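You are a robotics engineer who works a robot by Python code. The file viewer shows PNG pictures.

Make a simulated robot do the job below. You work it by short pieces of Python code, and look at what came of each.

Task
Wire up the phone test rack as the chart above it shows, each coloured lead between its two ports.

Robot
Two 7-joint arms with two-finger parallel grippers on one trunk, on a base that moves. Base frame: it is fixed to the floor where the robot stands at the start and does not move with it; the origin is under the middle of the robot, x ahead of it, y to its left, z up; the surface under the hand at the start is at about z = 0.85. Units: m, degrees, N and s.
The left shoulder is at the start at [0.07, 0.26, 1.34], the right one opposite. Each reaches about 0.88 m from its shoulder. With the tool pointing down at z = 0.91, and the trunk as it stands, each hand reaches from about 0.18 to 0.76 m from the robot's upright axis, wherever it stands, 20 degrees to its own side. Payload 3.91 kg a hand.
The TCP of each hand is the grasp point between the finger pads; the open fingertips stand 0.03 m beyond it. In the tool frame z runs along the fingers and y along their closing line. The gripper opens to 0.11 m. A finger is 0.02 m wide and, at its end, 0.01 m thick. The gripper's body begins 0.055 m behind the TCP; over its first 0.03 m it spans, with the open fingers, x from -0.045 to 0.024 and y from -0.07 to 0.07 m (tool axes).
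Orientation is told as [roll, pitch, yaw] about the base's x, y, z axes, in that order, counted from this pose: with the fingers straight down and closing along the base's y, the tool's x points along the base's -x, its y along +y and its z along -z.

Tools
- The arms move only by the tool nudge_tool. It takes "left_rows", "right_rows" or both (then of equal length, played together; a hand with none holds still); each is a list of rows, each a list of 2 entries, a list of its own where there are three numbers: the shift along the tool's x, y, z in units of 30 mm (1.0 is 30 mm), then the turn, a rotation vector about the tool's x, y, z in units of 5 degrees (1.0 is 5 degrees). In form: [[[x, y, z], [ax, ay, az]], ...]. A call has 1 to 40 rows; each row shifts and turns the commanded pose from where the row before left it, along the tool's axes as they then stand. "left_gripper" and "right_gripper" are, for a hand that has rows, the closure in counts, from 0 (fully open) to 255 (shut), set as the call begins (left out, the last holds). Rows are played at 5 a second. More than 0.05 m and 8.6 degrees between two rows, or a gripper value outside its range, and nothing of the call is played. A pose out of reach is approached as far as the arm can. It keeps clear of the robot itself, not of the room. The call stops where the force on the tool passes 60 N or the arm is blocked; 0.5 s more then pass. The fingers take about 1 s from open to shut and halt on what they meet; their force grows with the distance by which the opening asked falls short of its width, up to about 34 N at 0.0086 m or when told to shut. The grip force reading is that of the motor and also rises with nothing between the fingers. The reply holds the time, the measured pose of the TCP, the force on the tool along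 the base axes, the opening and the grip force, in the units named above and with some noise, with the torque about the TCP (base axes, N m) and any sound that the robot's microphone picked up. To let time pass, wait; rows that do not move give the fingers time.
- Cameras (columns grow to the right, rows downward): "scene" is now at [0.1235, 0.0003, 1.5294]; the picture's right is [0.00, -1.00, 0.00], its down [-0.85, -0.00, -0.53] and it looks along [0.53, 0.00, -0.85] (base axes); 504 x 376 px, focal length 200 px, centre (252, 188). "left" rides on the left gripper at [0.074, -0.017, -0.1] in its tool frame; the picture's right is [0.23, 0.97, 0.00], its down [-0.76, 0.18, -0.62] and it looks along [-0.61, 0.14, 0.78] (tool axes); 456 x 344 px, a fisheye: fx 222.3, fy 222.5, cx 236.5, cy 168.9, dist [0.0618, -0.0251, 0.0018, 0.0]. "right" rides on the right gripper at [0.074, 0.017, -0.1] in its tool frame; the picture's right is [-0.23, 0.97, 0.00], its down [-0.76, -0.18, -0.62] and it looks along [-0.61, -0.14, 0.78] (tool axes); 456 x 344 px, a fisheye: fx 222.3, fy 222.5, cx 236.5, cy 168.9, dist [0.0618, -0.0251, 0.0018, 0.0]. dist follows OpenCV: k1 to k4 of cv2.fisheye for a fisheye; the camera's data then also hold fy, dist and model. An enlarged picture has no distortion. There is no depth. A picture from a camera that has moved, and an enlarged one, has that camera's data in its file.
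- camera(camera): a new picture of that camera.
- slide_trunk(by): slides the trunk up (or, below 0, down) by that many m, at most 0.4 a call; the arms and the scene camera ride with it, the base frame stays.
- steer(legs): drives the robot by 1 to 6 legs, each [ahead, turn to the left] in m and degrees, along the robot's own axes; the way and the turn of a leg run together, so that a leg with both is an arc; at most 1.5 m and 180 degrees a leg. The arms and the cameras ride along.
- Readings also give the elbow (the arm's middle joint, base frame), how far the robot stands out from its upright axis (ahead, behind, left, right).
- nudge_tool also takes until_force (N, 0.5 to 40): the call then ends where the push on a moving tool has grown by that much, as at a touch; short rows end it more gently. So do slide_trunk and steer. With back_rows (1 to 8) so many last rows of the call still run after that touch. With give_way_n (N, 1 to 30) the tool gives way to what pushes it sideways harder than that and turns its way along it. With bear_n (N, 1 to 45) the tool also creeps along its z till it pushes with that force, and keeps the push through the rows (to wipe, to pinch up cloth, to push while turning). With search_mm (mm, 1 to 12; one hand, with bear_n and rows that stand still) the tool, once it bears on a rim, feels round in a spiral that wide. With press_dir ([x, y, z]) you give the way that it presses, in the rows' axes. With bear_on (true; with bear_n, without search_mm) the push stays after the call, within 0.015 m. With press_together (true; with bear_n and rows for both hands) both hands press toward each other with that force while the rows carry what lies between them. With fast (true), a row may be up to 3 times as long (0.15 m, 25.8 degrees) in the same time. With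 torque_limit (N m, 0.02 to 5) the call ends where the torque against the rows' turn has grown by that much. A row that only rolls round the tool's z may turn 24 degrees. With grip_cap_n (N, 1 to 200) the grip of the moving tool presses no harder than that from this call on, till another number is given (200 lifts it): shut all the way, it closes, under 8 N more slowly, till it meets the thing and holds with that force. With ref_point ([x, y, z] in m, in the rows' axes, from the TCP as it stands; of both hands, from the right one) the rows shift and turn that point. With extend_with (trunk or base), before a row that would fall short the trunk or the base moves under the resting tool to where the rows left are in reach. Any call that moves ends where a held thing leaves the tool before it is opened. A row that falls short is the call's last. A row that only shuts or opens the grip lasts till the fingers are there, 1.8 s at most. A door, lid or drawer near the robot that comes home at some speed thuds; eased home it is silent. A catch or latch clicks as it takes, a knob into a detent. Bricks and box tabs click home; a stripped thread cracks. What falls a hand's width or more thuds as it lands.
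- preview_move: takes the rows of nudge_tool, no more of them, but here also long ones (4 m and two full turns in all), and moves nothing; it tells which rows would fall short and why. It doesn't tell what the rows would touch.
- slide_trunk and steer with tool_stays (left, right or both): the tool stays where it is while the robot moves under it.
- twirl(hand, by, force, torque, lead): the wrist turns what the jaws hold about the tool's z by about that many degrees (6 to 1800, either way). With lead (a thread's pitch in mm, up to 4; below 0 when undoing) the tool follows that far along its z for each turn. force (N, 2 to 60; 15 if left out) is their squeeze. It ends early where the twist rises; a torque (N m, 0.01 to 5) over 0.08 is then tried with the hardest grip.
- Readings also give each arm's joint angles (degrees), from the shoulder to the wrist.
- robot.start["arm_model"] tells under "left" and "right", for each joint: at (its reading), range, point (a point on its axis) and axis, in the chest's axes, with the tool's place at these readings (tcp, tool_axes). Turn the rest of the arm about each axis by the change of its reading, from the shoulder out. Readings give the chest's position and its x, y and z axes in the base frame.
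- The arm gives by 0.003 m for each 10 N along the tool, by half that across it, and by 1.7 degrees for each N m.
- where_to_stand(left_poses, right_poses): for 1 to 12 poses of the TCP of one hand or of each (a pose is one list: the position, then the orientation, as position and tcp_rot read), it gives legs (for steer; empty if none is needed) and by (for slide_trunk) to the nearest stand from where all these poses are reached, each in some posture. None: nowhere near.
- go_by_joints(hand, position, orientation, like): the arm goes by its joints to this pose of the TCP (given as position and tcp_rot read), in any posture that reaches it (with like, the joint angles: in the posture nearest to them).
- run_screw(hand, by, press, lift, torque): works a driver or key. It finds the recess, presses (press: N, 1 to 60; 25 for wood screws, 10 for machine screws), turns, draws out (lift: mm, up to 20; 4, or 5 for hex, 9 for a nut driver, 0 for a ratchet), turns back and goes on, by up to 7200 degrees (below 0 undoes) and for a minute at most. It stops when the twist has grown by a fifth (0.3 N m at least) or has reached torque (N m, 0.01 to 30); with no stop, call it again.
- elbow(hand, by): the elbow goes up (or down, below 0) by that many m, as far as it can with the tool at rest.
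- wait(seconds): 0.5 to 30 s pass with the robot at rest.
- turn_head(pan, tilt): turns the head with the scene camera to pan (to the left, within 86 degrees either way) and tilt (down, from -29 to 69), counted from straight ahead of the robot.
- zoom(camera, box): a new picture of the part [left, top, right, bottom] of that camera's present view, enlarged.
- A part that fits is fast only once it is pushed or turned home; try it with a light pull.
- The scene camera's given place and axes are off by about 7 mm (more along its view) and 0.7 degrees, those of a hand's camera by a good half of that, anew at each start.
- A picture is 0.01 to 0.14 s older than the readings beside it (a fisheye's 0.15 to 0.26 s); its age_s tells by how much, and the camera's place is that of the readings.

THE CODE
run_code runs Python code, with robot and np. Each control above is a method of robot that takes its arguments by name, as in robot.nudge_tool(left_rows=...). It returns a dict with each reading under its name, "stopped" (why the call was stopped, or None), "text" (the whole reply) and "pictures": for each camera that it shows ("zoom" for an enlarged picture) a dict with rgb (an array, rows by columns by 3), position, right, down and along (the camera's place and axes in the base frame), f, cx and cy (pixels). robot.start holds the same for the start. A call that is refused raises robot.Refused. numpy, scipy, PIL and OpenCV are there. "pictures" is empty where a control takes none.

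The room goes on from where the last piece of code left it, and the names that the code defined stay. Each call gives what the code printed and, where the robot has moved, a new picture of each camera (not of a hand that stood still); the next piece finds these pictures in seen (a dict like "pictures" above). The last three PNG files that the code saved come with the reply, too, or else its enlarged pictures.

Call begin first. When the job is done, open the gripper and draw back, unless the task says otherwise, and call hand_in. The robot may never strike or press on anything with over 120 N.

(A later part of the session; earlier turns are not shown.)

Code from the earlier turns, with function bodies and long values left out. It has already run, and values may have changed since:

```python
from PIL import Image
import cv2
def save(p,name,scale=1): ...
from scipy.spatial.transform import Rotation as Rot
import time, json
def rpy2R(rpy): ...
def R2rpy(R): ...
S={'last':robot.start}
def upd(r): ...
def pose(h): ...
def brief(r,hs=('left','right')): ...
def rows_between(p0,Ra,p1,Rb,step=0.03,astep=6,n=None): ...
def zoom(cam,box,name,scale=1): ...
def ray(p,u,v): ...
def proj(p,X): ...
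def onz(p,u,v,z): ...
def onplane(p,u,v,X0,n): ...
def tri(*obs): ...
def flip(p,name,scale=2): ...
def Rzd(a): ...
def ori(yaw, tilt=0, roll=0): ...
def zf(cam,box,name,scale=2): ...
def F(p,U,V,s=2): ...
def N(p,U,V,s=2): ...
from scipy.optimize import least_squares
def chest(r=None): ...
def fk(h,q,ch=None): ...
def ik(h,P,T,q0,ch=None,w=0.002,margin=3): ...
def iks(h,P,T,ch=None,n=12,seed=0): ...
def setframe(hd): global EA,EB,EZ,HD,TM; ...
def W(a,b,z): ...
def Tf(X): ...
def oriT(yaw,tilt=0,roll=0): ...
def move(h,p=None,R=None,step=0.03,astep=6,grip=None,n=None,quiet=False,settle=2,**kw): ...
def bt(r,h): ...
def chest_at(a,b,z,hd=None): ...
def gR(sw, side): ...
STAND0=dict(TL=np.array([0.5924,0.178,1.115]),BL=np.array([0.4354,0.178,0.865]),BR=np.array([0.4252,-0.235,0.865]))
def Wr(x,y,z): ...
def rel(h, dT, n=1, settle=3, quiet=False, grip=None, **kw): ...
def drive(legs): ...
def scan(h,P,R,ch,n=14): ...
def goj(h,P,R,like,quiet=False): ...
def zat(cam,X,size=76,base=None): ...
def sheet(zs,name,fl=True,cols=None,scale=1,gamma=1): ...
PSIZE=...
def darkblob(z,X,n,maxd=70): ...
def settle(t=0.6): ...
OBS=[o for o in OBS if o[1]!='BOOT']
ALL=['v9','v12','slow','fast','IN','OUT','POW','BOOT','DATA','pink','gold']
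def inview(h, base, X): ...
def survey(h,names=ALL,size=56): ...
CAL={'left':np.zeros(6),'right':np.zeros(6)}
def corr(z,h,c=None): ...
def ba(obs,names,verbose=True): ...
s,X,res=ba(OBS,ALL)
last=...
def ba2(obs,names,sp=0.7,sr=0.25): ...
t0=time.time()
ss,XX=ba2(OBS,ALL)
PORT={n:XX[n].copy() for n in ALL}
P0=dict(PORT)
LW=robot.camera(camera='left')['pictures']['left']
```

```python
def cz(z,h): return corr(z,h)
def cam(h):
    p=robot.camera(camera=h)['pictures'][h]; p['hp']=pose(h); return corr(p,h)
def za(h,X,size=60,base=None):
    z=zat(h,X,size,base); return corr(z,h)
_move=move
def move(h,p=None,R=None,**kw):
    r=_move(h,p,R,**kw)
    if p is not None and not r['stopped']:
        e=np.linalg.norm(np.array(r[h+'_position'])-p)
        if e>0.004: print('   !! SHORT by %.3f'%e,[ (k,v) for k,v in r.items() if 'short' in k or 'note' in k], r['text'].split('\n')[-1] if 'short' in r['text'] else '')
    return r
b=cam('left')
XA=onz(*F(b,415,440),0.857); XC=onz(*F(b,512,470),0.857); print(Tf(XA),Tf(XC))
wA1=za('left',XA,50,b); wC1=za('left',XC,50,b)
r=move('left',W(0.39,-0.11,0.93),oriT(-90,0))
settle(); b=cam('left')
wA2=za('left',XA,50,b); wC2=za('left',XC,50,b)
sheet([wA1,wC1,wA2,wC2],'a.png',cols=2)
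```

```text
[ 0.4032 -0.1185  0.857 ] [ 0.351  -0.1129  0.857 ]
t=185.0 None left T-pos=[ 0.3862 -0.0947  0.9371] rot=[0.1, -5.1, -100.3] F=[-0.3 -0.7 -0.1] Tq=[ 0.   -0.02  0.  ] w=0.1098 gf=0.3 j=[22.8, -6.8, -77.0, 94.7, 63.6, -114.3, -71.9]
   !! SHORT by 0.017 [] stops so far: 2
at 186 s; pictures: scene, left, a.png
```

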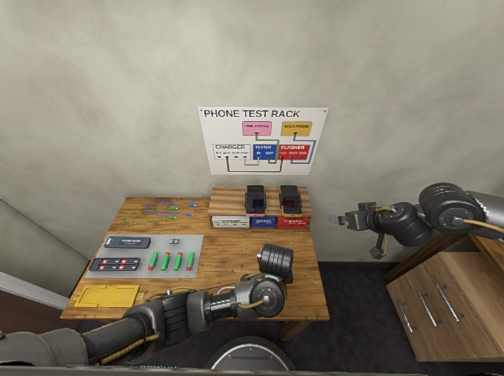

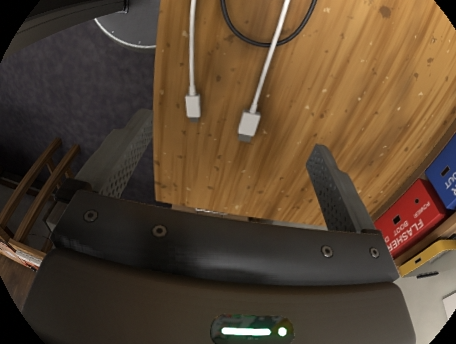

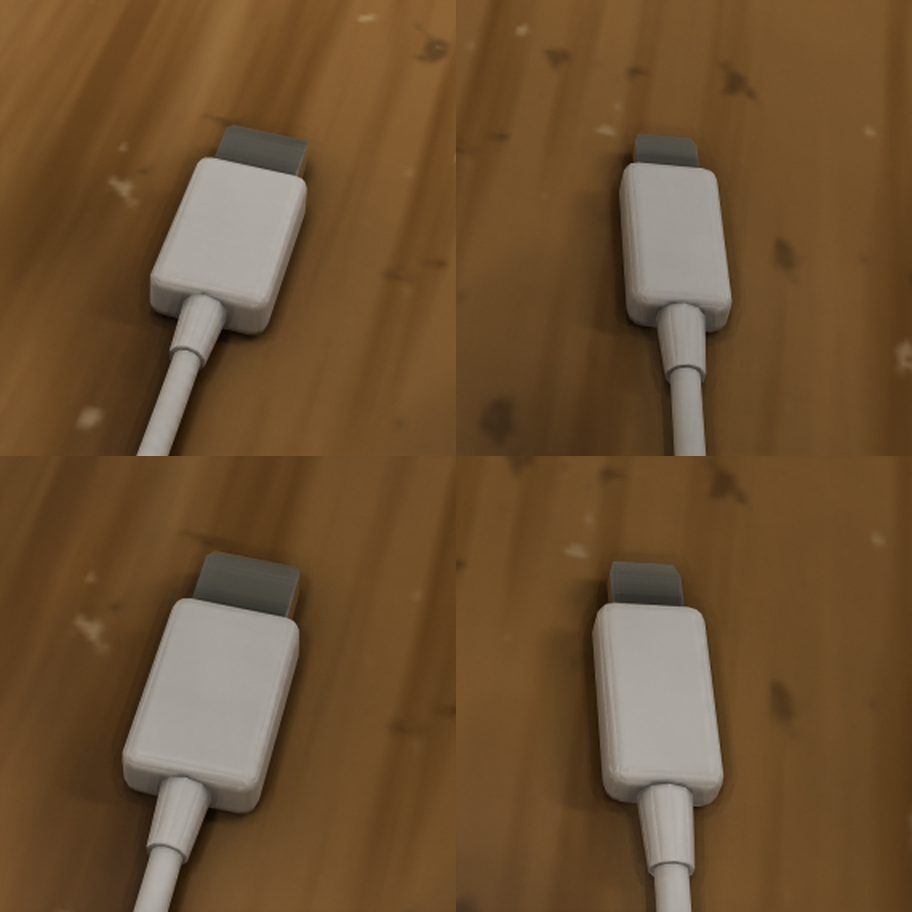

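```python
from PIL import ImageDraw
def projv(p,X):
    d=X-np.array(p['position']); c=np.stack([d@np.array(p['right']),d@np.array(p['down']),d@np.array(p['along'])],-1)
    if p.get('model') and 'fish' in str(p['model']):
        rr=np.hypot(c[...,0],c[...,1])+1e-12; th=np.arctan2(rr,c[...,2]);k=p['dist']
        td=th*(1+k[0]*th**2+k[1]*th**4+k[2]*th**6+k[3]*th**8)
        return p['cx']+p['f']*td*c[...,0]/rr,p['cy']+p['fy']*td*c[...,1]/rr
    return p['cx']+p['f']*c[...,0]/c[...,2],p['cy']+p.get('fy',p['f'])*c[...,1]/c[...,2]
def rect(p,C,ex,ey,half=(25,25),ppm=10,grid=5,gamma=1.0,marks=()):
    # picture of the plane through C; ex to the right, ey up; mm grid
    w,h=int(2*half[0]*ppm),int(2*half[1]*ppm)
    gx,gy=np.meshgrid((np.arange(w)+.5)/ppm-half[0],half[1]-(np.arange(h)+.5)/ppm)
    X=np.array(C)+gx[...,None]*np.array(ex)/1000+gy[...,None]*np.array(ey)/1000
    u,v=projv(p,X)
    im=cv2.remap(p['rgb'].astype(np.uint8),(u-.5).astype(np.float32),(v-.5).astype(np.float32),cv2.INTER_CUBIC)
    if gamma!=1: im=(255*(im/255.)**gamma).astype(np.uint8)
    I=Image.fromarray(im); d=ImageDraw.Draw(I,'RGBA')
    if grid:
        for x in np.arange(-(half[0]//grid)*grid,half[0]+.1,grid):
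            U=(x+half[0])*ppm; d.line([(U,0),(U,h)],fill=(0,255,255,150 if x==0 else 55)); d.text((U+2,2),'%g'%x,fill=(255,255,0,255))
        for y in np.arange(-(half[1]//grid)*grid,half[1]+.1,grid):
            V=(half[1]-y)*ppm; d.line([(0,V),(w,V)],fill=(0,255,255,150 if y==0 else 55)); d.text((2,V+1),'%g'%y,fill=(255,255,0,255))
    for poly,col in marks:
        d.line([((x+half[0])*ppm,(half[1]-y)*ppm) for x,y in poly],fill=col,width=1)
    return {'rgb':np.array(I)}
for n,o in dict(Atl=[(227,125),(212,551-456)],Atr=[(307,140),(299,568-456)],Arel=[(186,358),(164,855-456)]).items():
    X_,e=tri(F(wA1,*o[0],1),F(wA2,*o[1],1)); print(n,Tf(X_),e)
XA[2]=0.858; XC[2]=0.8565
sheet([rect(wA1,XA,EA,EB),rect(wC1,XC,EA,EB),rect(wA2,XA,EA,EB),rect(wC2,XC,EA,EB)],'a.png',fl=False,cols=2)
```

```text
Atl [ 0.41   -0.1363  0.8566] [0.4, 0.4]
Atr [ 0.3983 -0.1355  0.8579] [0.7, 0.7]
Arel [ 0.4035 -0.0955  0.8567] [0.8, 0.8]
at 186 s; pictures: a.png
```

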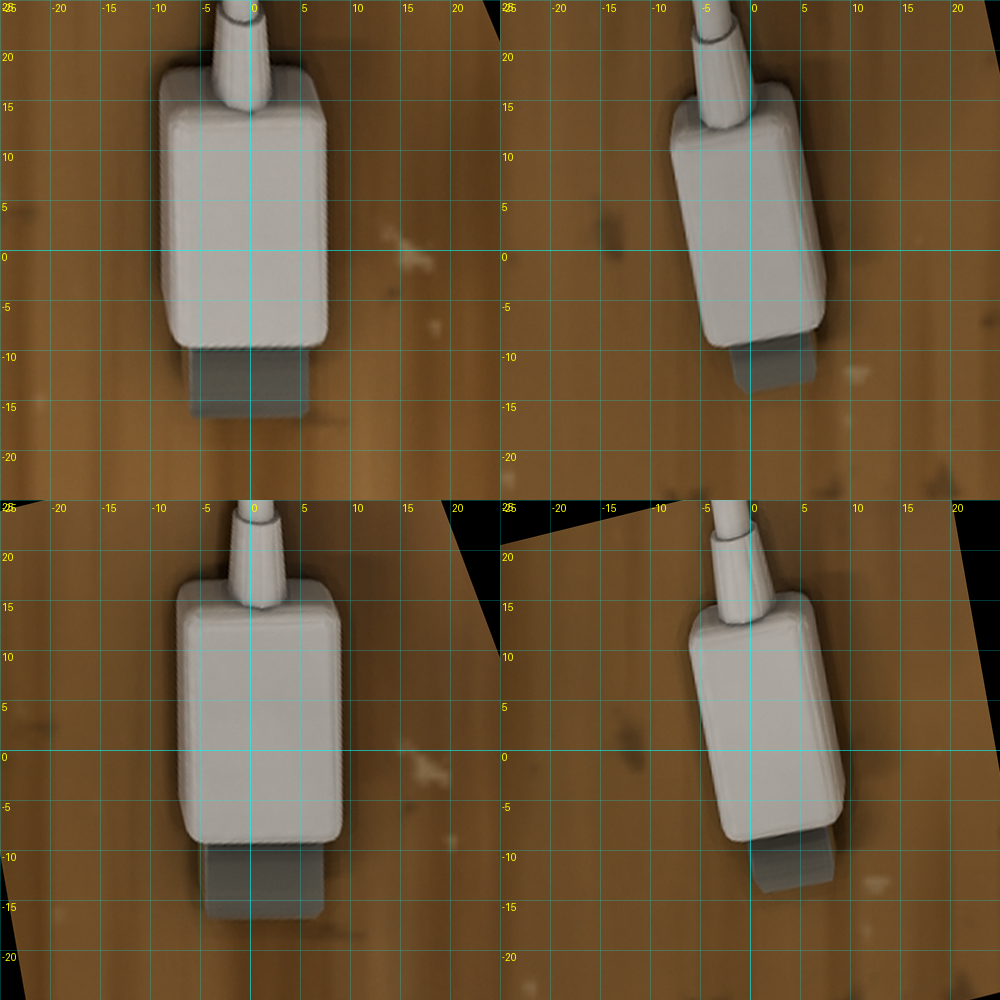

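```python
ZT=0.850
def cnt(w): return int(round(255*(1-w/0.11)))
def grasp_pose(Cxy,yaw,tilt,clear):
    # Cxy: where the middle of the fingertip end goes (base x,y); clear: lowest corner over the desk
    R=oriT(yaw,tilt); t=np.radians(tilt)
    tip=np.array([Cxy[0],Cxy[1],ZT+clear+0.01*abs(np.sin(t))])
    return tip-0.03*R[:,2],R
r=move('left',W(0.40,-0.09,0.95),oriT(-90,15))
r=upd(robot.elbow(hand='left',by=0.18)); bt(r,'left'); print(Tf(r['left_elbow']))
CA=W(0.4035,-0.1158,0)
P,R=grasp_pose(CA,-90,15,0.018)
r=move('left',P,R,grip=cnt(0.032),step=0.015)
settle(); b=cam('left'); z=za('left',XA,80,b)
sheet([{'rgb':z['rgb'][::-1,::-1]},rect(z,np.r_[CA[:2],0.858],EA,EB)],'a.png',fl=False)
print(Tf(pose('left')[0]+0.03*pose('left')[1][:,2]))
```

```text
t=187.1 None left T-pos=[ 0.3999 -0.0886  0.9514] rot=[-0.3, -15.2, -100.6] F=[-1.   0.4  0.3] Tq=[ 0.02 -0.03 -0.03] w=0.1098 gf=0.1 j=[16.9, -6.4, -66.0, 100.5, 66.0, -110.5, -84.0]
t=187.8 None left T-pos=[ 0.4003 -0.0883  0.951 ] rot=[-0.3, -15.2, -100.5] F=[-0.5 -0.1  0.1] Tq=[ 0.02 -0.03 -0.03] w=0.1098 gf=0.1 j=[20.0, -5.9, -70.4, 99.2, 74.5, -112.4, -87.6]
[0.2672 0.1755 1.0495]
t=188.8 None left T-pos=[ 0.3999 -0.0899  0.9456] rot=[-0.4, -15.0, -100.4] F=[ 0.3 -0.4 -0.7] Tq=[0. 0. 0.] w=0.0318 gf=0.1 j=[19.0, -6.7, -69.3, 97.9, 74.4, -111.4, -89.0]
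   !! SHORT by 0.050 [] stops so far: 2
[ 0.3996 -0.0977  0.9166]
at 189 s; pictures: scene, left, a.png
```

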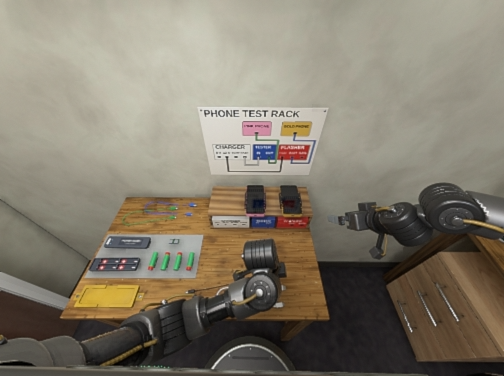

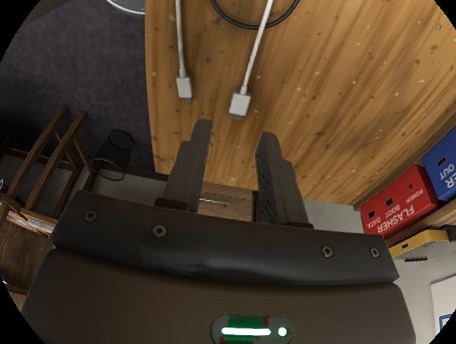

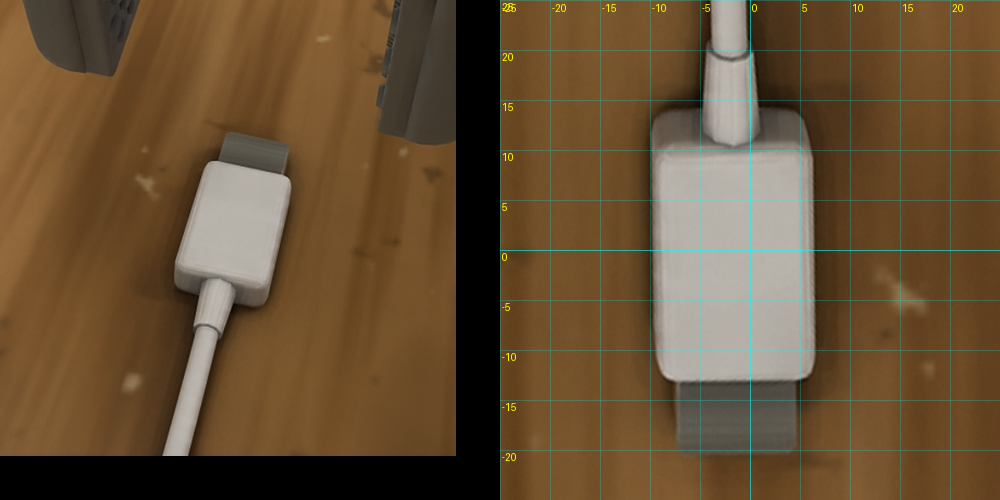

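```python
def fam(h,P,R,ch=None,n=24):
    ss_=iks(h,P,R,ch,n=n); out=[]
    for q in ss_:
        if all(np.abs(q-o).max()>12 for o in out): out.append(q)
    L=[(fk(h,q,ch)[2][3],q) for q in out]; L.sort(key=lambda t:-t[0][2])
    for e,q in L: print('    ',np.round(q),'elbow',np.round(Tf(e),2))
UP={'left':[85,5,-110,100,-70,-30,100],'right':[85,15,-110,100,-70,-30,100]}
print(Tf(S['last']['chest position']))
for zc in (1.40,1.28):
  ch=chest_at(0.058,-0.013,zc); print('chest z',zc)
  for n,h,P,R in (('pickA','left',W(0.40,-0.11,0.88),oriT(-90,15)),('FAST','left',W(0.615,0.015,0.915),oriT(0,15)),('FAST25','left',W(0.61,0.015,0.915),oriT(0,25)),('IN','left',W(0.615,-0.042,0.915),oriT(0,15))):
    print(n); fam(h,P,R,ch,n=12)
```

```text
[ 0.0576 -0.0129  1.3992]
chest z 1.4
pickA
     [ 39.  -3. -75.  81. -75. -48.  63.] elbow [0.37 0.2  1.11]
     [ 31.  -5. -62.  79. -81. -58.  55.] elbow [0.33 0.19 1.09]
     [  3. -17. -27.  87. -45. -91. -17.] elbow [0.17 0.12 1.04]
     [  0. -16. -35.  90. -11. -91. -44.] elbow [0.16 0.13 1.04]
FAST
     [ 66.   2. -96.  66. -65. -32. 149.] elbow [0.47 0.23 1.24]
     [ 43.  -0. -47.  63. -73. -69. 115.] elbow [0.4  0.22 1.14]
     [ 26. -17. -33.  67.  63. -81. -27.] elbow [0.31 0.12 1.09]
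     [ 26.  -6. -31.  76. -14. -88.  46.] elbow [0.31 0.19 1.07]
FAST25
     [  70.    2. -110.   76.  -57.  -38.  160.] elbow [0.48 0.23 1.26]
     [ 49.   6. -70.  74. -64. -63. 129.] elbow [0.42 0.26 1.16]
     [ 19. -20. -28.  75.  62. -67. -32.] elbow [0.27 0.1  1.08]
     [ 28.   2. -45.  81. -25. -81.  69.] elbow [0.32 0.24 1.08]
IN
     [ 64.  -7. -93.  55. -66. -34. 145.] elbow [0.46 0.17 1.24]
     [ 44.  -7. -49.  56. -63. -70. 109.] elbow [0.4  0.18 1.15]
     [ 28. -20. -37.  61.  50. -80.  -9.] elbow [0.31 0.1  1.1 ]
     [ 30. -10. -37.  68. -15. -86.  54.] elbow [0.33 0.16 1.09]
     [ 28. -11. -39.  68.   2. -86.  38.] elbow [0.32 0.15 1.09]
chest z 1.28
pickA
     [ 64.  -5. -90. 100. -81. -28. 100.] elbow [0.46 0.18 1.12]
     [   3.  -20.  -37.  106.   -6. -112.  -46.] elbow [0.17 0.1  0.93]
FAST
     [ 105.  -11. -144.   89.  -36.    1. -169.] elbow [0.49 0.16 1.35]
     [  82.    3. -100.   82.  -76.  -21.  168.] elbow [0.5  0.24 1.22]
     [  28.  -19.   -8.   87.  -51. -111.   61.] elbow [0.32 0.12 0.98]
     [  31.   -7.  -37.   91.   14. -108.   24.] elbow [0.34 0.19 0.97]
     [  28.  -11.  -24.   91.  -16. -108.   41.] elbow [0.33 0.16 0.97]
FAST25
     [ 100.   -7. -134.   95.  -48.  -18. -169.] elbow [0.5  0.18 1.33]
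     [  30.   -1.  -46.   97.   16. -102.   30.] elbow [0.34 0.22 0.96]
     [  26.  -12.  -18.   94.  -52. -104.   70.] elbow [0.31 0.16 0.96]
     [  26.   -6.  -30.   97.  -24. -102.   53.] elbow [0.32 0.19 0.96]
IN
     [ 103.  -17. -140.   81.  -41.    5. -169.] elbow [0.48 0.12 1.33]
     [ 82.  -5. -99.  72. -76. -20. 167.] elbow [0.5  0.18 1.22]
     [  37.  -10.  -50.   81.   40. -107.   11.] elbow [0.37 0.15 1.  ]
     [  32.  -14.  -33.   84.   -8. -105.   42.] elbow [0.34 0.14 0.99]
at 189 s; pictures: none, as the robot has not moved
```

```python
r=move('left',W(0.42,-0.03,1.0),oriT(-90,25))
r=goj('left',W(0.44,-0.03,1.08),oriT(-90,15),[70,0,-100,100,-70,-30,90])
r=move('left',W(0.4035,-0.108,0.96),oriT(-90,15))
P,R=grasp_pose(CA,-90,15,0.018)
r=move('left',P,R,step=0.015)
settle(); b=cam('left'); z=za('left',XA,80,b)
sheet([{'rgb':z['rgb'][::-1,::-1]},rect(z,np.r_[CA[:2],0.858],EA,EB)],'a.png',fl=False)
print(Tf(pose('left')[0]+0.03*pose('left')[1][:,2]))
```

```text
t=190.8 None left T-pos=[ 0.4201 -0.0313  1.0025] rot=[0.2, -24.9, -101.1] F=[-0.   0.1  0.2] Tq=[-0.03 -0.02 -0.05] w=0.0318 gf=0.0 j=[7.9, -6.1, -43.4, 116.0, 47.3, -115.3, -87.0]
aim [ 81.   8. -92. 117. -77. -14. 107.] 0.0
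t=195.5 None left T-pos=[ 0.4405 -0.0298  1.0798] rot=[0.1, -15.2, -100.8] F=[ 0.5 -0.  -0.4] Tq=[-0.01  0.01 -0.01] w=0.0318 gf=0.1 j=[84.8, 7.8, -98.0, 116.6, -69.9, -13.3, 106.9]
t=197.2 None left T-pos=[ 0.403  -0.1075  0.9595] rot=[-0.1, -14.9, -100.4] F=[ 0.7  1.  -0.5] Tq=[-0.01 -0.01  0.  ] w=0.0318 gf=0.1 j=[70.8, -5.2, -106.9, 98.0, -62.0, -24.0, 99.0]
t=198.6 None left T-pos=[ 0.4034 -0.1093  0.8999] rot=[-0.2, -14.9, -100.8] F=[ 0.4 -0.8 -0.8] Tq=[-0.01 -0.   -0.03] w=0.0318 gf=0.1 j=[64.4, -5.3, -110.6, 89.0, -55.0, -25.6, 88.5]
[ 0.4035 -0.1169  0.871 ]
at 199 s; pictures: scene, left, a.png
```

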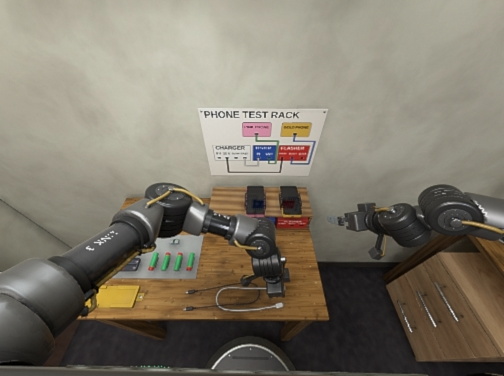

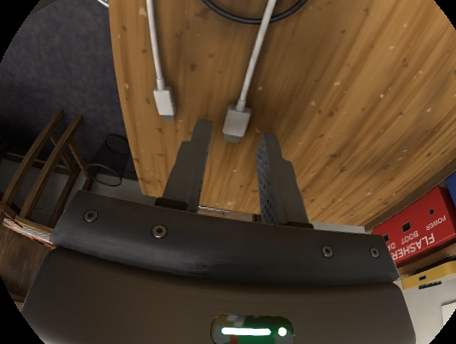

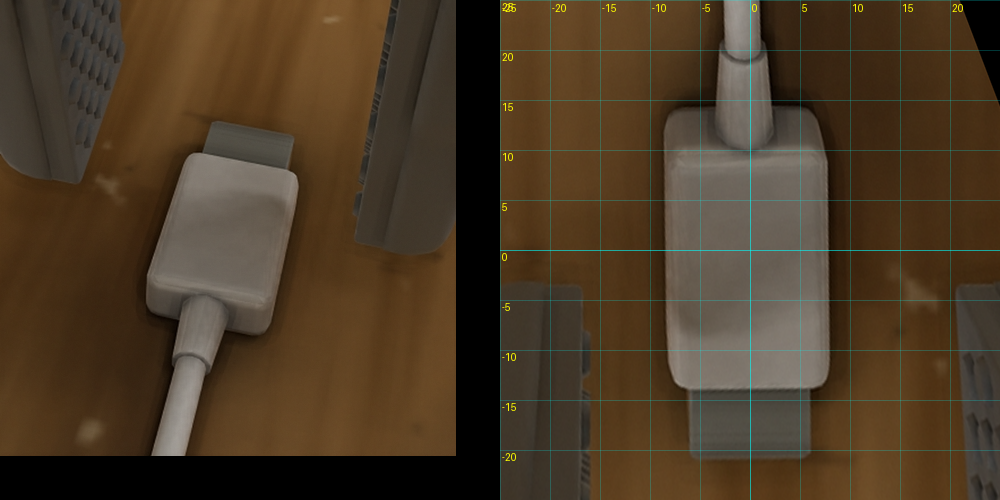

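```python
p,R=pose('left')
tv=rect(z,p+R@np.array([0.01,0,0.03]),-R[:,1],-R[:,2],half=(25,12))
CA=W(0.4032,-0.1170,0)
P,R=grasp_pose(CA,-90,15,0.004)
r=move('left',P,R,step=0.007)
r=rel('left',[0,0,-0.008],n=12,settle=0,until_force=3)
r=settle(); print(r['left_mean force']); p,R=pose('left'); print('low corner z',(p+R@np.array([0.01,0,0.03]))[2])
sheet([tv],'a.png',fl=False,scale=2)
```

```text
t=200.4 None left T-pos=[ 0.4018 -0.1102  0.886 ] rot=[0.3, -14.9, -100.4] F=[ 0.8  0.8 -0.2] Tq=[0.03 0.01 0.01] w=0.0318 gf=0.0 j=[62.8, -5.4, -111.5, 87.2, -53.3, -26.5, 86.9]
t=202.9 stopped in row 10 (left hand): the force on the tool changed by as much as was asked; the commanded pose now lies on the row's line, as far along as the tool got left T-pos=[ 0.4024 -0.1083  0.8819] rot=[0.2, -14.8, -100.4] F=[-0.9  0.3 -0.5] Tq=[ 0.02  0.01 -0.02] w=0.0318 gf=0.2 j=[62.4, -5.4, -111.7, 86.5, -52.8, -26.5, 86.2]
[-0.35, 0.48, 0.9]
low corner z 0.8503412383517821
at 203 s; pictures: scene, left, a.png
```

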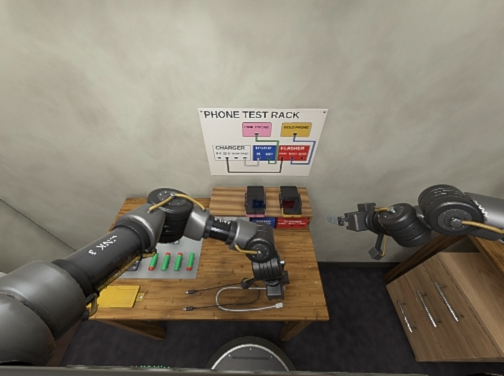

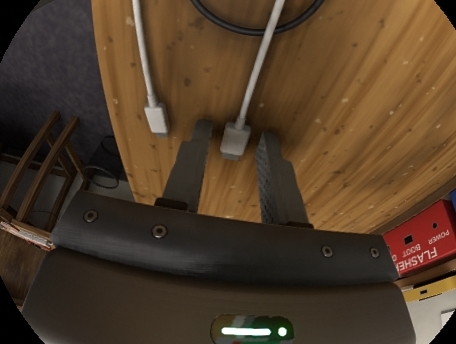

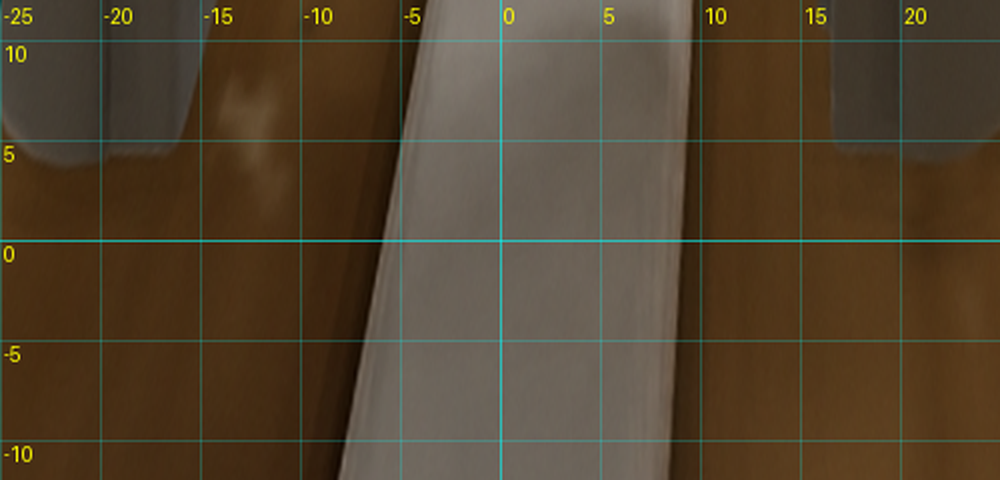

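```python
r=rel('left',[0,0,0.0007],settle=2)
r=rel('left',[0,0,0],grip=cnt(0.021),settle=3)
r=rel('left',[0,0,0],grip=255,settle=6)
def handview(h,name=None):
    settle(); p,R=pose(h); b=cam(h); z=za(h,p+R@np.array([-0.005,0,0.03]),76,b); return z
z1=handview('left'); GP=pose('left')
r=rel('left',[0,0,0.03],n=5)
z2=handview('left')
sheet([z1,z2],'a.png')
```

```text
t=204.3 None left T-pos=[ 0.4031 -0.1094  0.8826] rot=[0.3, -14.9, -100.4] F=[ 0.4  0.5 -0.3] Tq=[0.03 0.02 0.02] w=0.0318 gf=0.0 j=[62.5, -5.4, -111.7, 86.6, -52.9, -26.6, 86.3]
t=205.4 None left T-pos=[ 0.4032 -0.1097  0.8824] rot=[0.3, -14.9, -100.4] F=[-0.4  0.8 -0.5] Tq=[0.03 0.02 0.03] w=0.0204 gf=0.1 j=[62.5, -5.4, -111.7, 86.5, -52.9, -26.5, 86.3]
t=207.4 None left T-pos=[ 0.4033 -0.1089  0.8823] rot=[0.3, -14.8, -100.4] F=[-0.1 -0.3  0.1] Tq=[ 0.03 -0.01  0.01] w=0.0148 gf=33.8 j=[62.5, -5.3, -111.7, 86.6, -52.9, -26.5, 86.2]
t=209.7 None left T-pos=[ 0.4018 -0.1078  0.913 ] rot=[0.3, -14.8, -100.4] F=[ 0.5 -0.3 -0.2] Tq=[-0.02  0.02  0.01] w=0.0148 gf=34.0 j=[65.1, -5.0, -109.1, 91.4, -57.4, -26.7, 90.9]
at 210 s; pictures: scene, left, a.png
```

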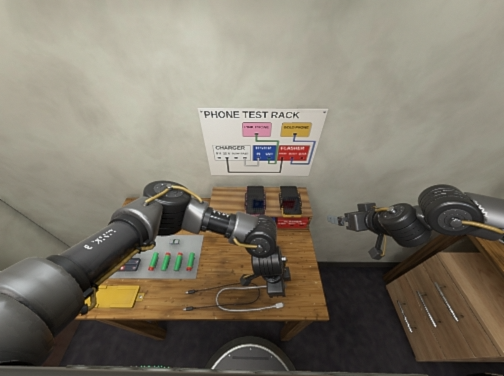

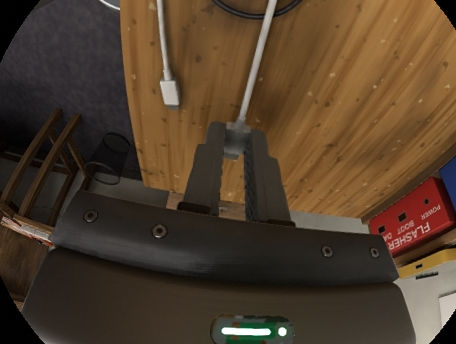

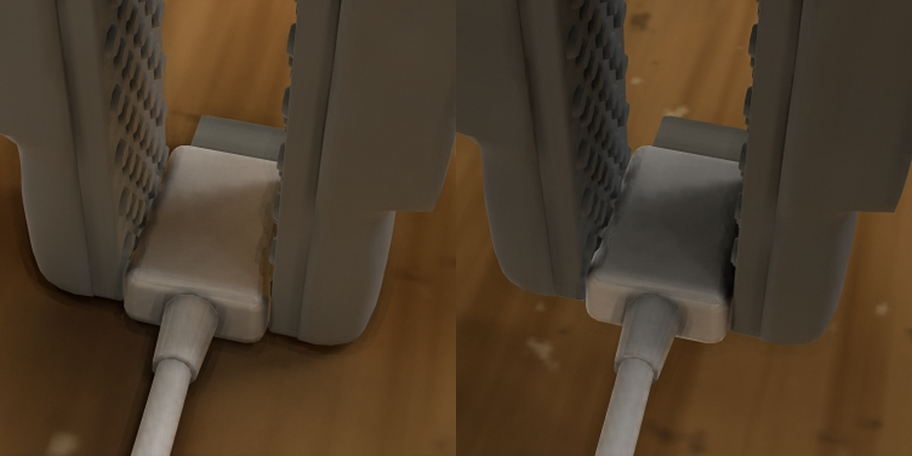

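```python
r=move('left',W(0.47,-0.06,0.95),oriT(-50,15),step=0.02)
r=move('left',W(0.575,0.0147,0.93),oriT(0,15),step=0.02)
Z=zoom('scene',[150,170,350,320],'a.png',2)
```

```text
t=212.2 None left T-pos=[ 0.4718 -0.0615  0.9501] rot=[0.0, -14.9, -60.6] F=[-0.2  0.2 -0.1] Tq=[-0.02  0.06  0.01] w=0.0148 gf=33.5 j=[66.8, 1.6, -100.5, 95.2, -68.2, -34.0, 128.5]
t=214.6 None left T-pos=[0.5751 0.015  0.9278] rot=[-0.2, -15.0, -10.9] F=[-0.6  0.3 -0.6] Tq=[-0.02 -0.    0.02] w=0.0148 gf=33.7 j=[65.2, 5.5, -95.0, 78.8, -71.8, -37.0, 159.7]
at 215 s; pictures: scene, left, a.png
```

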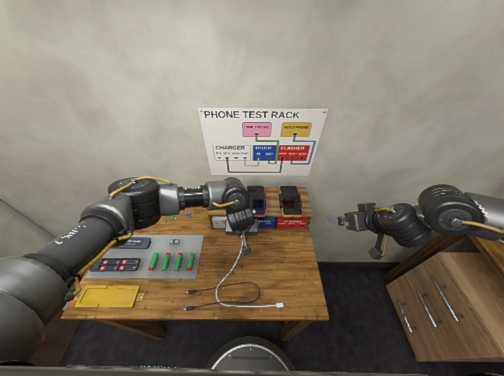

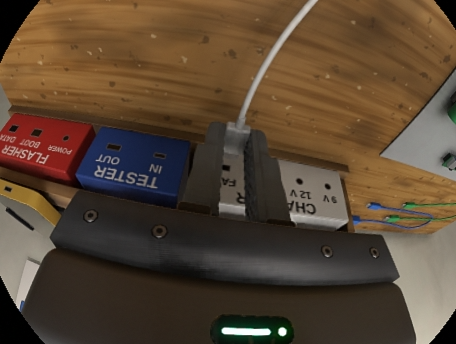

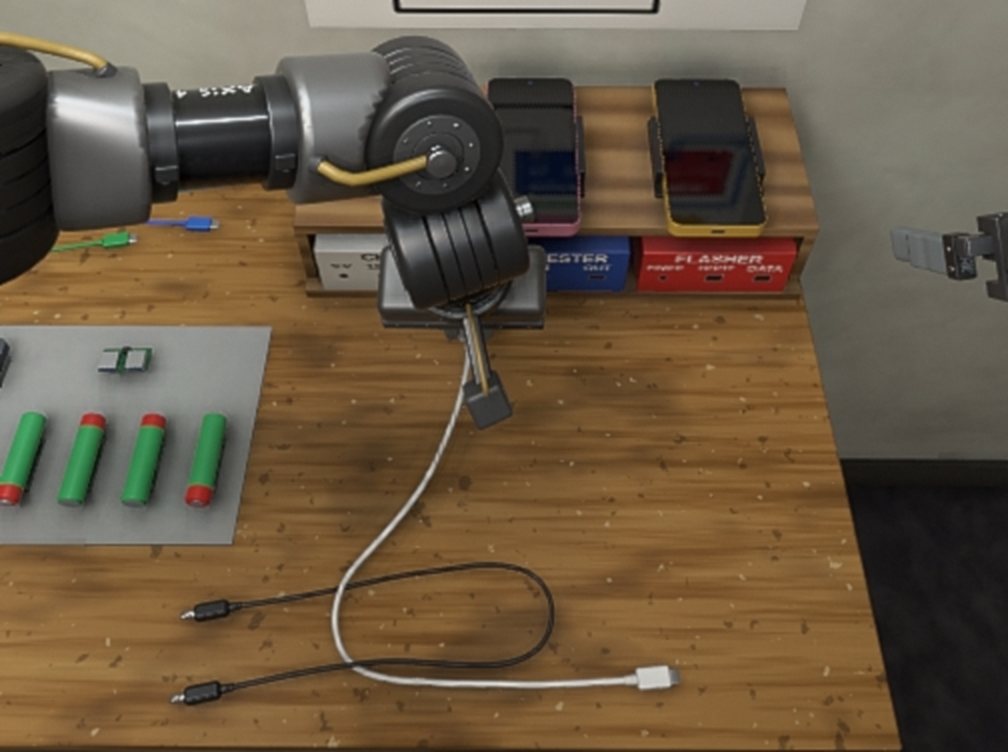

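```python
r=move('right',W(0.53,-0.2,1.0),oriT(60,45))
r=move('right',W(0.545,-0.125,0.925),oriT(78,50),step=0.02)
def servo(h,P,R=None,tol=0.00025,it=4,quiet=True,**kw):
    for i in range(it):
        r=move(h,P,R,step=0.01,settle=3,quiet=True,**kw)
        if r['stopped']: break
        if np.linalg.norm(pose(h)[0]-P)<tol: break
    bt(r,h); return r
RI=oriT(0,15)
r=servo('left',W(0.600,0.0147,0.9153),RI)
settle(); bR=cam('right'); bL=cam('left')
zR=za('right',PORT['fast']-0.012*EA,50,bR); zL=za('left',PORT['fast']-0.012*EA,70,bL)
sheet([zL,zR],'a.png',scale=1.4)
```

```text
t=217.1 None right T-pos=[ 0.5292 -0.1997  0.9994] rot=[0.4, -45.0, 49.2] F=[-0.6 -0.2 -0.1] Tq=[0.   0.   0.01] w=0.1097 gf=0.1 j=[57.3, 53.0, -91.9, 112.8, -23.2, -15.6, 65.4]
t=218.8 None right T-pos=[ 0.5445 -0.1239  0.9252] rot=[-0.7, -50.2, 68.0] F=[0.7 0.6 0.1] Tq=[-0.03 -0.03 -0.02] w=0.1097 gf=0.0 j=[54.2, 37.9, -95.7, 90.6, -19.9, 3.4, 48.3]
t=222.7 None left T-pos=[0.6003 0.0148 0.9159] rot=[-0.2, -15.0, -10.5] F=[ 0.2  0.4 -0.3] Tq=[0.02 0.02 0.  ] w=0.0148 gf=33.9 j=[65.0, 4.2, -95.2, 70.9, -67.3, -34.6, 152.5]
at 223 s; pictures: scene, right, left, a.png
```

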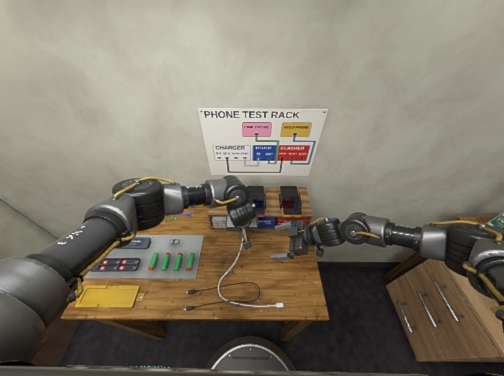

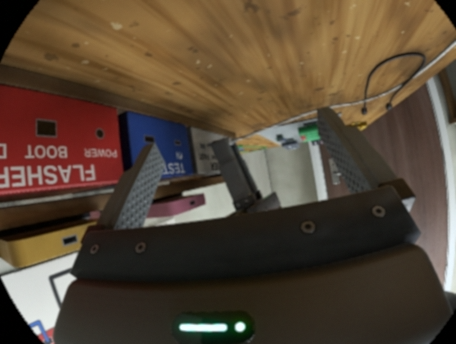

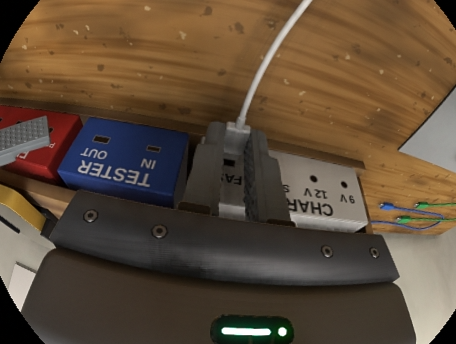

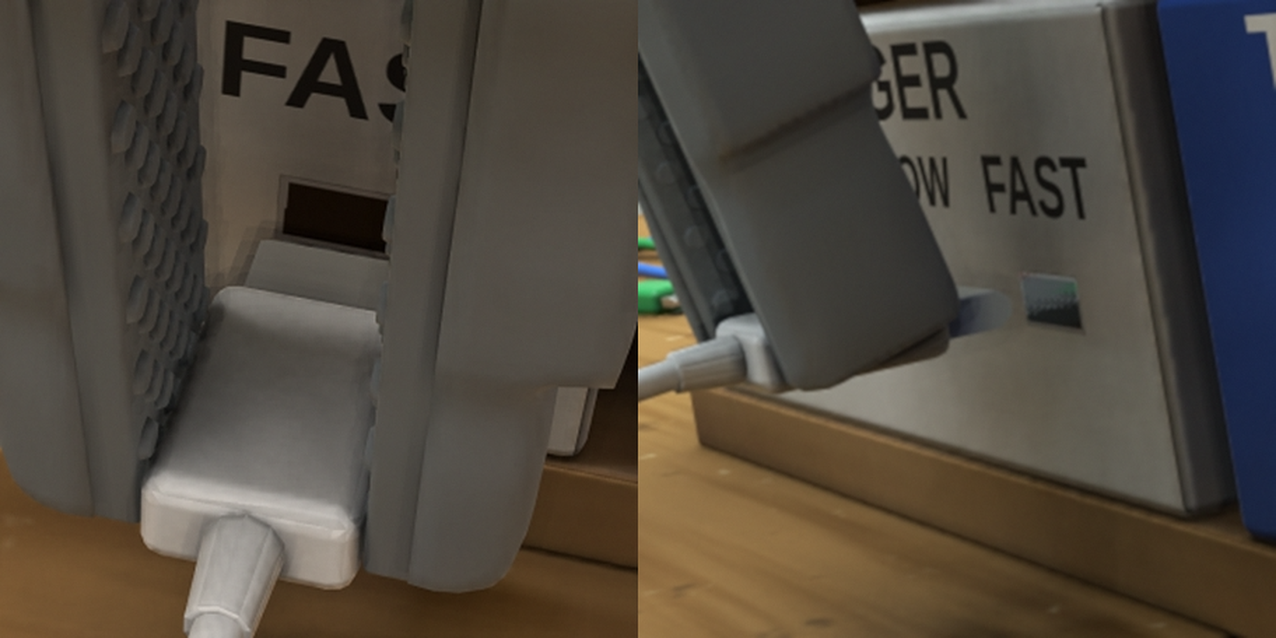

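```python
for n in ('slow','fast','OUT'): PSIZE[n]=(0.0129,0.0056)
for n in ('IN','pink','gold'): PSIZE[n]=(0.0092,0.0033)
USED=set()
def localize(h,names=None,verbose=True):
    base=cam(h); obs=[]
    for n in names or ALL:
        if n in USED: continue
        u,v=proj(base,PORT[n])
        if not(25<u<430 and 15<v<250) or np.hypot(u-236,v-169)>225 or not inview(h,base,PORT[n]): continue
        if np.linalg.norm(PORT[n]-base['position'])>0.36: continue
        z=zat(h,PORT[n],50,base); b=darkblob(corr(z,h),PORT[n],n,maxd=28)
        if b and 0.82<b[3]<1.18: obs.append((n,z,b[1],b[2]))
    def f(x):
        res=[]
        for n,z,u,v in obs:
            zc=corr(z,h,CAL[h]+x); d=np.linalg.norm(PORT[n]-zc['position'])
            res+=list((proj(zc,PORT[n])-[u,v])/z['f']*d*1000/0.07)
        return np.r_[res,x/np.array([.6,.6,.6,.15,.15,.15])]
    s_=least_squares(f,np.zeros(6),loss='soft_l1',f_scale=2)
    if verbose: print(h,'loc',[o[0] for o in obs],np.round(s_.x,2),'res',np.round(s_.fun[:-6]*0.07,2))
    return CAL[h]+s_.x
def zc_(h,X,size,c): return corr(zat(h,X,size),h,c)
def boxm(x0,x1,y0,y1,col=(255,0,0,255)): return ([(x0,y0),(x1,y0),(x1,y1),(x0,y1),(x0,y0)],col)
def portoverlay(z,n):
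    w,hh=PSIZE[n]; im=z['rgb'].copy()
    if n in('v9','v12','POW'): pts=[PORT[n]+0.0032*(EB*np.cos(t)+EZ*np.sin(t)) for t in np.linspace(0,2*np.pi,24)]
    else: pts=[PORT[n]+EB*w/2*i+EZ*hh/2*j for i,j in ((1,1),(1,-1),(-1,-1),(-1,1))]
    c=np.array([proj(z,x)-.5 for x in pts]); cv2.polylines(im,[np.round(c*16).astype(np.int32)],True,(255,0,0),1,cv2.LINE_AA,4)
    return {'rgb':im[::-1,::-1]}
def look(h,n,sw,sh,name='a.png',obs=None,cR=None,gamma=0.75):
    # sw, sh: shell width, height
    o=obs or ('right' if h=='left' else 'left'); side=-1 if o=='right' else 1
    settle(); cH=localize(h); cO=cR if cR is not None else localize(o)
    X=PORT[n]-0.012*EA
    zH=zc_(h,X,70,cH); zO=zc_(o,X,50,cO)
    top=rect(zH,PORT[n]+EZ*sh/2-0.015*EA,-EB,EA,half=(20,20),ppm=12,marks=[boxm(-sw*500,sw*500,0,15)],gamma=gamma)
    sd=rect(zO,PORT[n]+side*EB*sw/2-0.015*EA,EA,EZ,half=(25,20),ppm=12,marks=[boxm(0,15,-sh*500,sh*500)],gamma=gamma)
    sheet([portoverlay(zH,n),portoverlay(zO,n),top,sd],name,fl=False,cols=2)
    return zH,zO,cH,cO
zH,zO,cH,cO=look('left','fast',0.012,0.0045)
```

```text
left loc ['v9', 'v12', 'IN', 'OUT'] [ 0.91  0.62 -0.34  0.02  0.07 -0.11] res [ 0.    0.01  0.   -0.02  0.03  0.02 -0.02 -0.01]
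right loc ['IN', 'POW', 'BOOT'] [ 0.08 -0.38  1.03 -0.22 -0.27 -0.02] res [ 0.05  0.03 -0.2  -0.04  0.06  0.01]
at 224 s; pictures: scene, a.png
```

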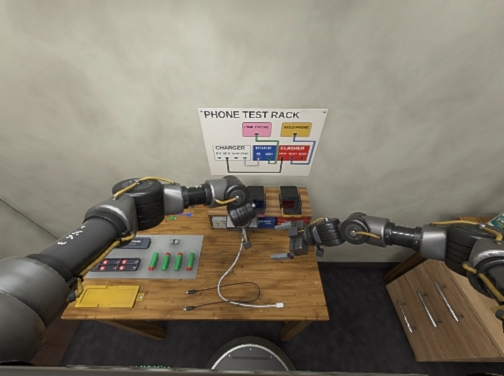

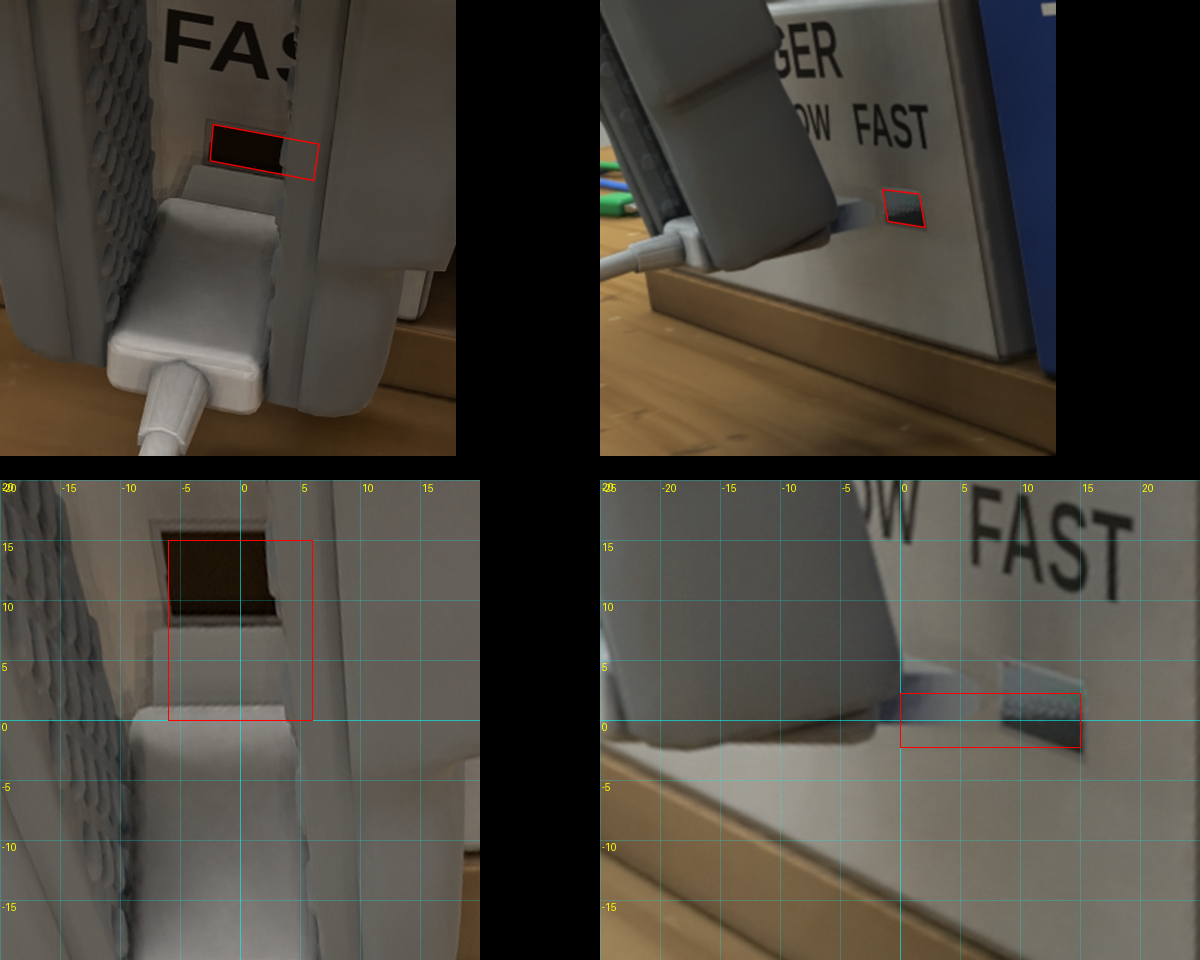

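```python
p,_=pose('left')
r=servo('left',p+W(0.006,-0.00085,-0.002),RI)
zH,zO,cH,cO=look('left','fast',0.012,0.0045,cR=cO)
```

```text
t=227.6 None left T-pos=[0.6056 0.0136 0.9143] rot=[-0.1, -14.8, -10.6] F=[-0.9 -1.   0.1] Tq=[-0.02 -0.02  0.  ] w=0.0148 gf=33.9 j=[65.0, 3.7, -95.1, 69.1, -66.6, -34.1, 151.0]
left loc ['v9', 'v12', 'IN', 'OUT'] [ 0.64  0.21 -0.45 -0.02  0.04 -0.07] res [ 0.01  0.02 -0.01 -0.03  0.01  0.   -0.01  0.  ]
at 228 s; pictures: scene, left, a.png
```

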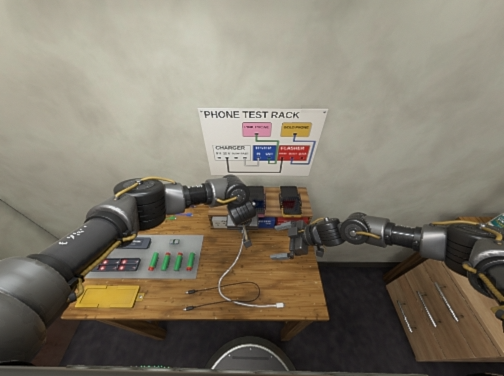

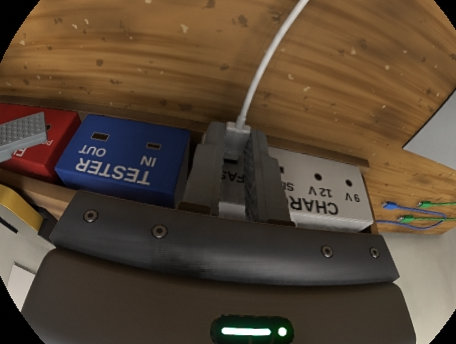

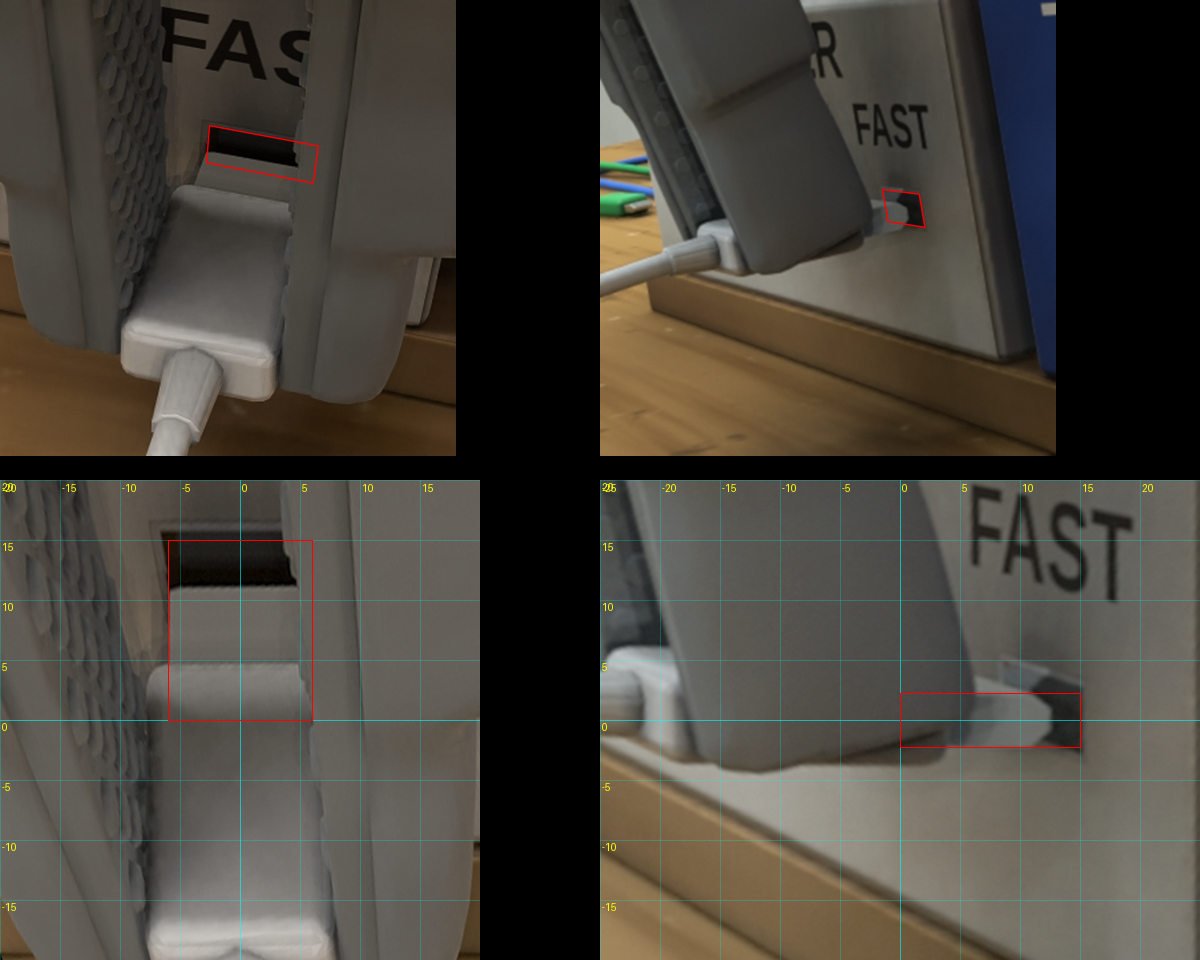

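```python
def mf(r,h): return Tf(r[h+'_mean force']) if h+'_mean force' in r else Tf(r[h+'_wrist_force'])
def push(h,total,step=0.0015,fmax=14,lat=9):
    p0=pose(h)[0]; d=0
    while d<total-1e-9:
        r=rel(h,[step,0,0],settle=3,quiet=True); d+=step
        f=mf(r,h); print('cmd %.1f'%(d*1000),np.round(Tf(pose(h)[0]-p0)*1000,1),'F',np.round(f,1),r['stopped'] or '',[ (k,r[k]) for k in r if 'sound' in k or 'heard' in k])
        if -f[0]>fmax or np.hypot(f[1],f[2])>lat or r['stopped']: break
    return r
r=push('left',0.018)
print(r['text'])
zH,zO,cH,cO=look('left','fast',0.012,0.0045,cR=cO)
```

```text
cmd 1.5 [ 0.2  0.7 -1. ] F [-0.2  0.3 -0.3]  []
cmd 3.0 [3.7 1.4 0.6] F [-0.7  0.1  0.6]  []
cmd 4.5 [ 4.1  0.7 -0.1] F [-1.7  0.3  0.2]  []
cmd 6.0 [ 5.4  1.2 -0.4] F [-4.2  0.3  0. ]  []
cmd 7.5 [7.7 1.  1.2] F [-5.9  0.7  0.3]  []
cmd 9.0 [7.1 1.1 0.6] F [-7.7 -0.5  0. ]  []
cmd 10.5 [7.4 1.  0.6] F [-8.4  1.3  0.3]  []
cmd 12.0 [ 7.8  1.3 -1.7] F [-10.4   1.6   0.3]  []
cmd 13.5 [11.5  0.9 -0.3] F [-7.7 -0.1 -0.3]  [('heard', 'snap')]
cmd 15.0 [12.4 -0.   0.4] F [-8.1  0.5  0.3]  []
cmd 16.5 [12.6  0.   0.4] F [-10.9   0.7   0.1]  []
cmd 18.0 [12.7 -0.1  0.5] F [-14.1   0.5   0.5]  []
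time: 239.0
left_position: [0.6102, -0.101, 0.9149]
left_tcp_rot: [0.1, -14.0, -10.7]
left_wrist_force: [-13.7, 3.7, 0.2]
left_mean force: [-13.76, 3.14, 0.52]
left_torque: [0.11, 0.34, 0.03]
left_gripper_width: 0.0148
left_gripper_force: 34.0
left_joint angles: [65.5, 2.6, -94.8, 64.3, -65.7, -31.4, 147.2]
left_elbow: [0.5099, 0.1347, 1.2397]
right_position: [0.5116, -0.2229, 0.9268]
right_tcp_rot: [-0.8, -50.1, 67.9]
right_wrist_force: [-0.6, -0.5, -0.1]
right_mean force: [0.11, 0.03, 0.07]
right_torque: [-0.01, 0.0, 0.0]
right_gripper_width: 0.1097
right_gripper_force: 0.1
right_joint angles: [54.2, 37.9, -95.7, 90.6, -19.9, 3.3, 48.3]
right_elbow: [0.2799, -0.5475, 1.2143]
left joints allow a turn about the tool's z of: [350.0, -160.0]
trunk travel left (down, up): [-0.912, 0.028]
robot x, y, heading: [0.0559, -0.0244, -11.7]
stands out: [0.592, 0.284, 0.324, 0.541]
chest position: [0.0526, -0.0227, 1.402]
chest axes: [[0.9795, -0.2014, 0.0019], [0.2014, 0.9795, 0.0], [-0.0018, 0.0003, 1.0]]
head pan, tilt: [-0.1, 48.1]
stops so far: 2
left loc ['v9', 'v12', 'IN', 'OUT', 'POW'] [0.49 0.9  0.41 0.04 0.11 0.03] res [ 0.01  0.03 -0.03 -0.04  0.02  0.    0.03 -0.01 -0.02  0.01]
at 240 s; pictures: scene, left, a.png
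```

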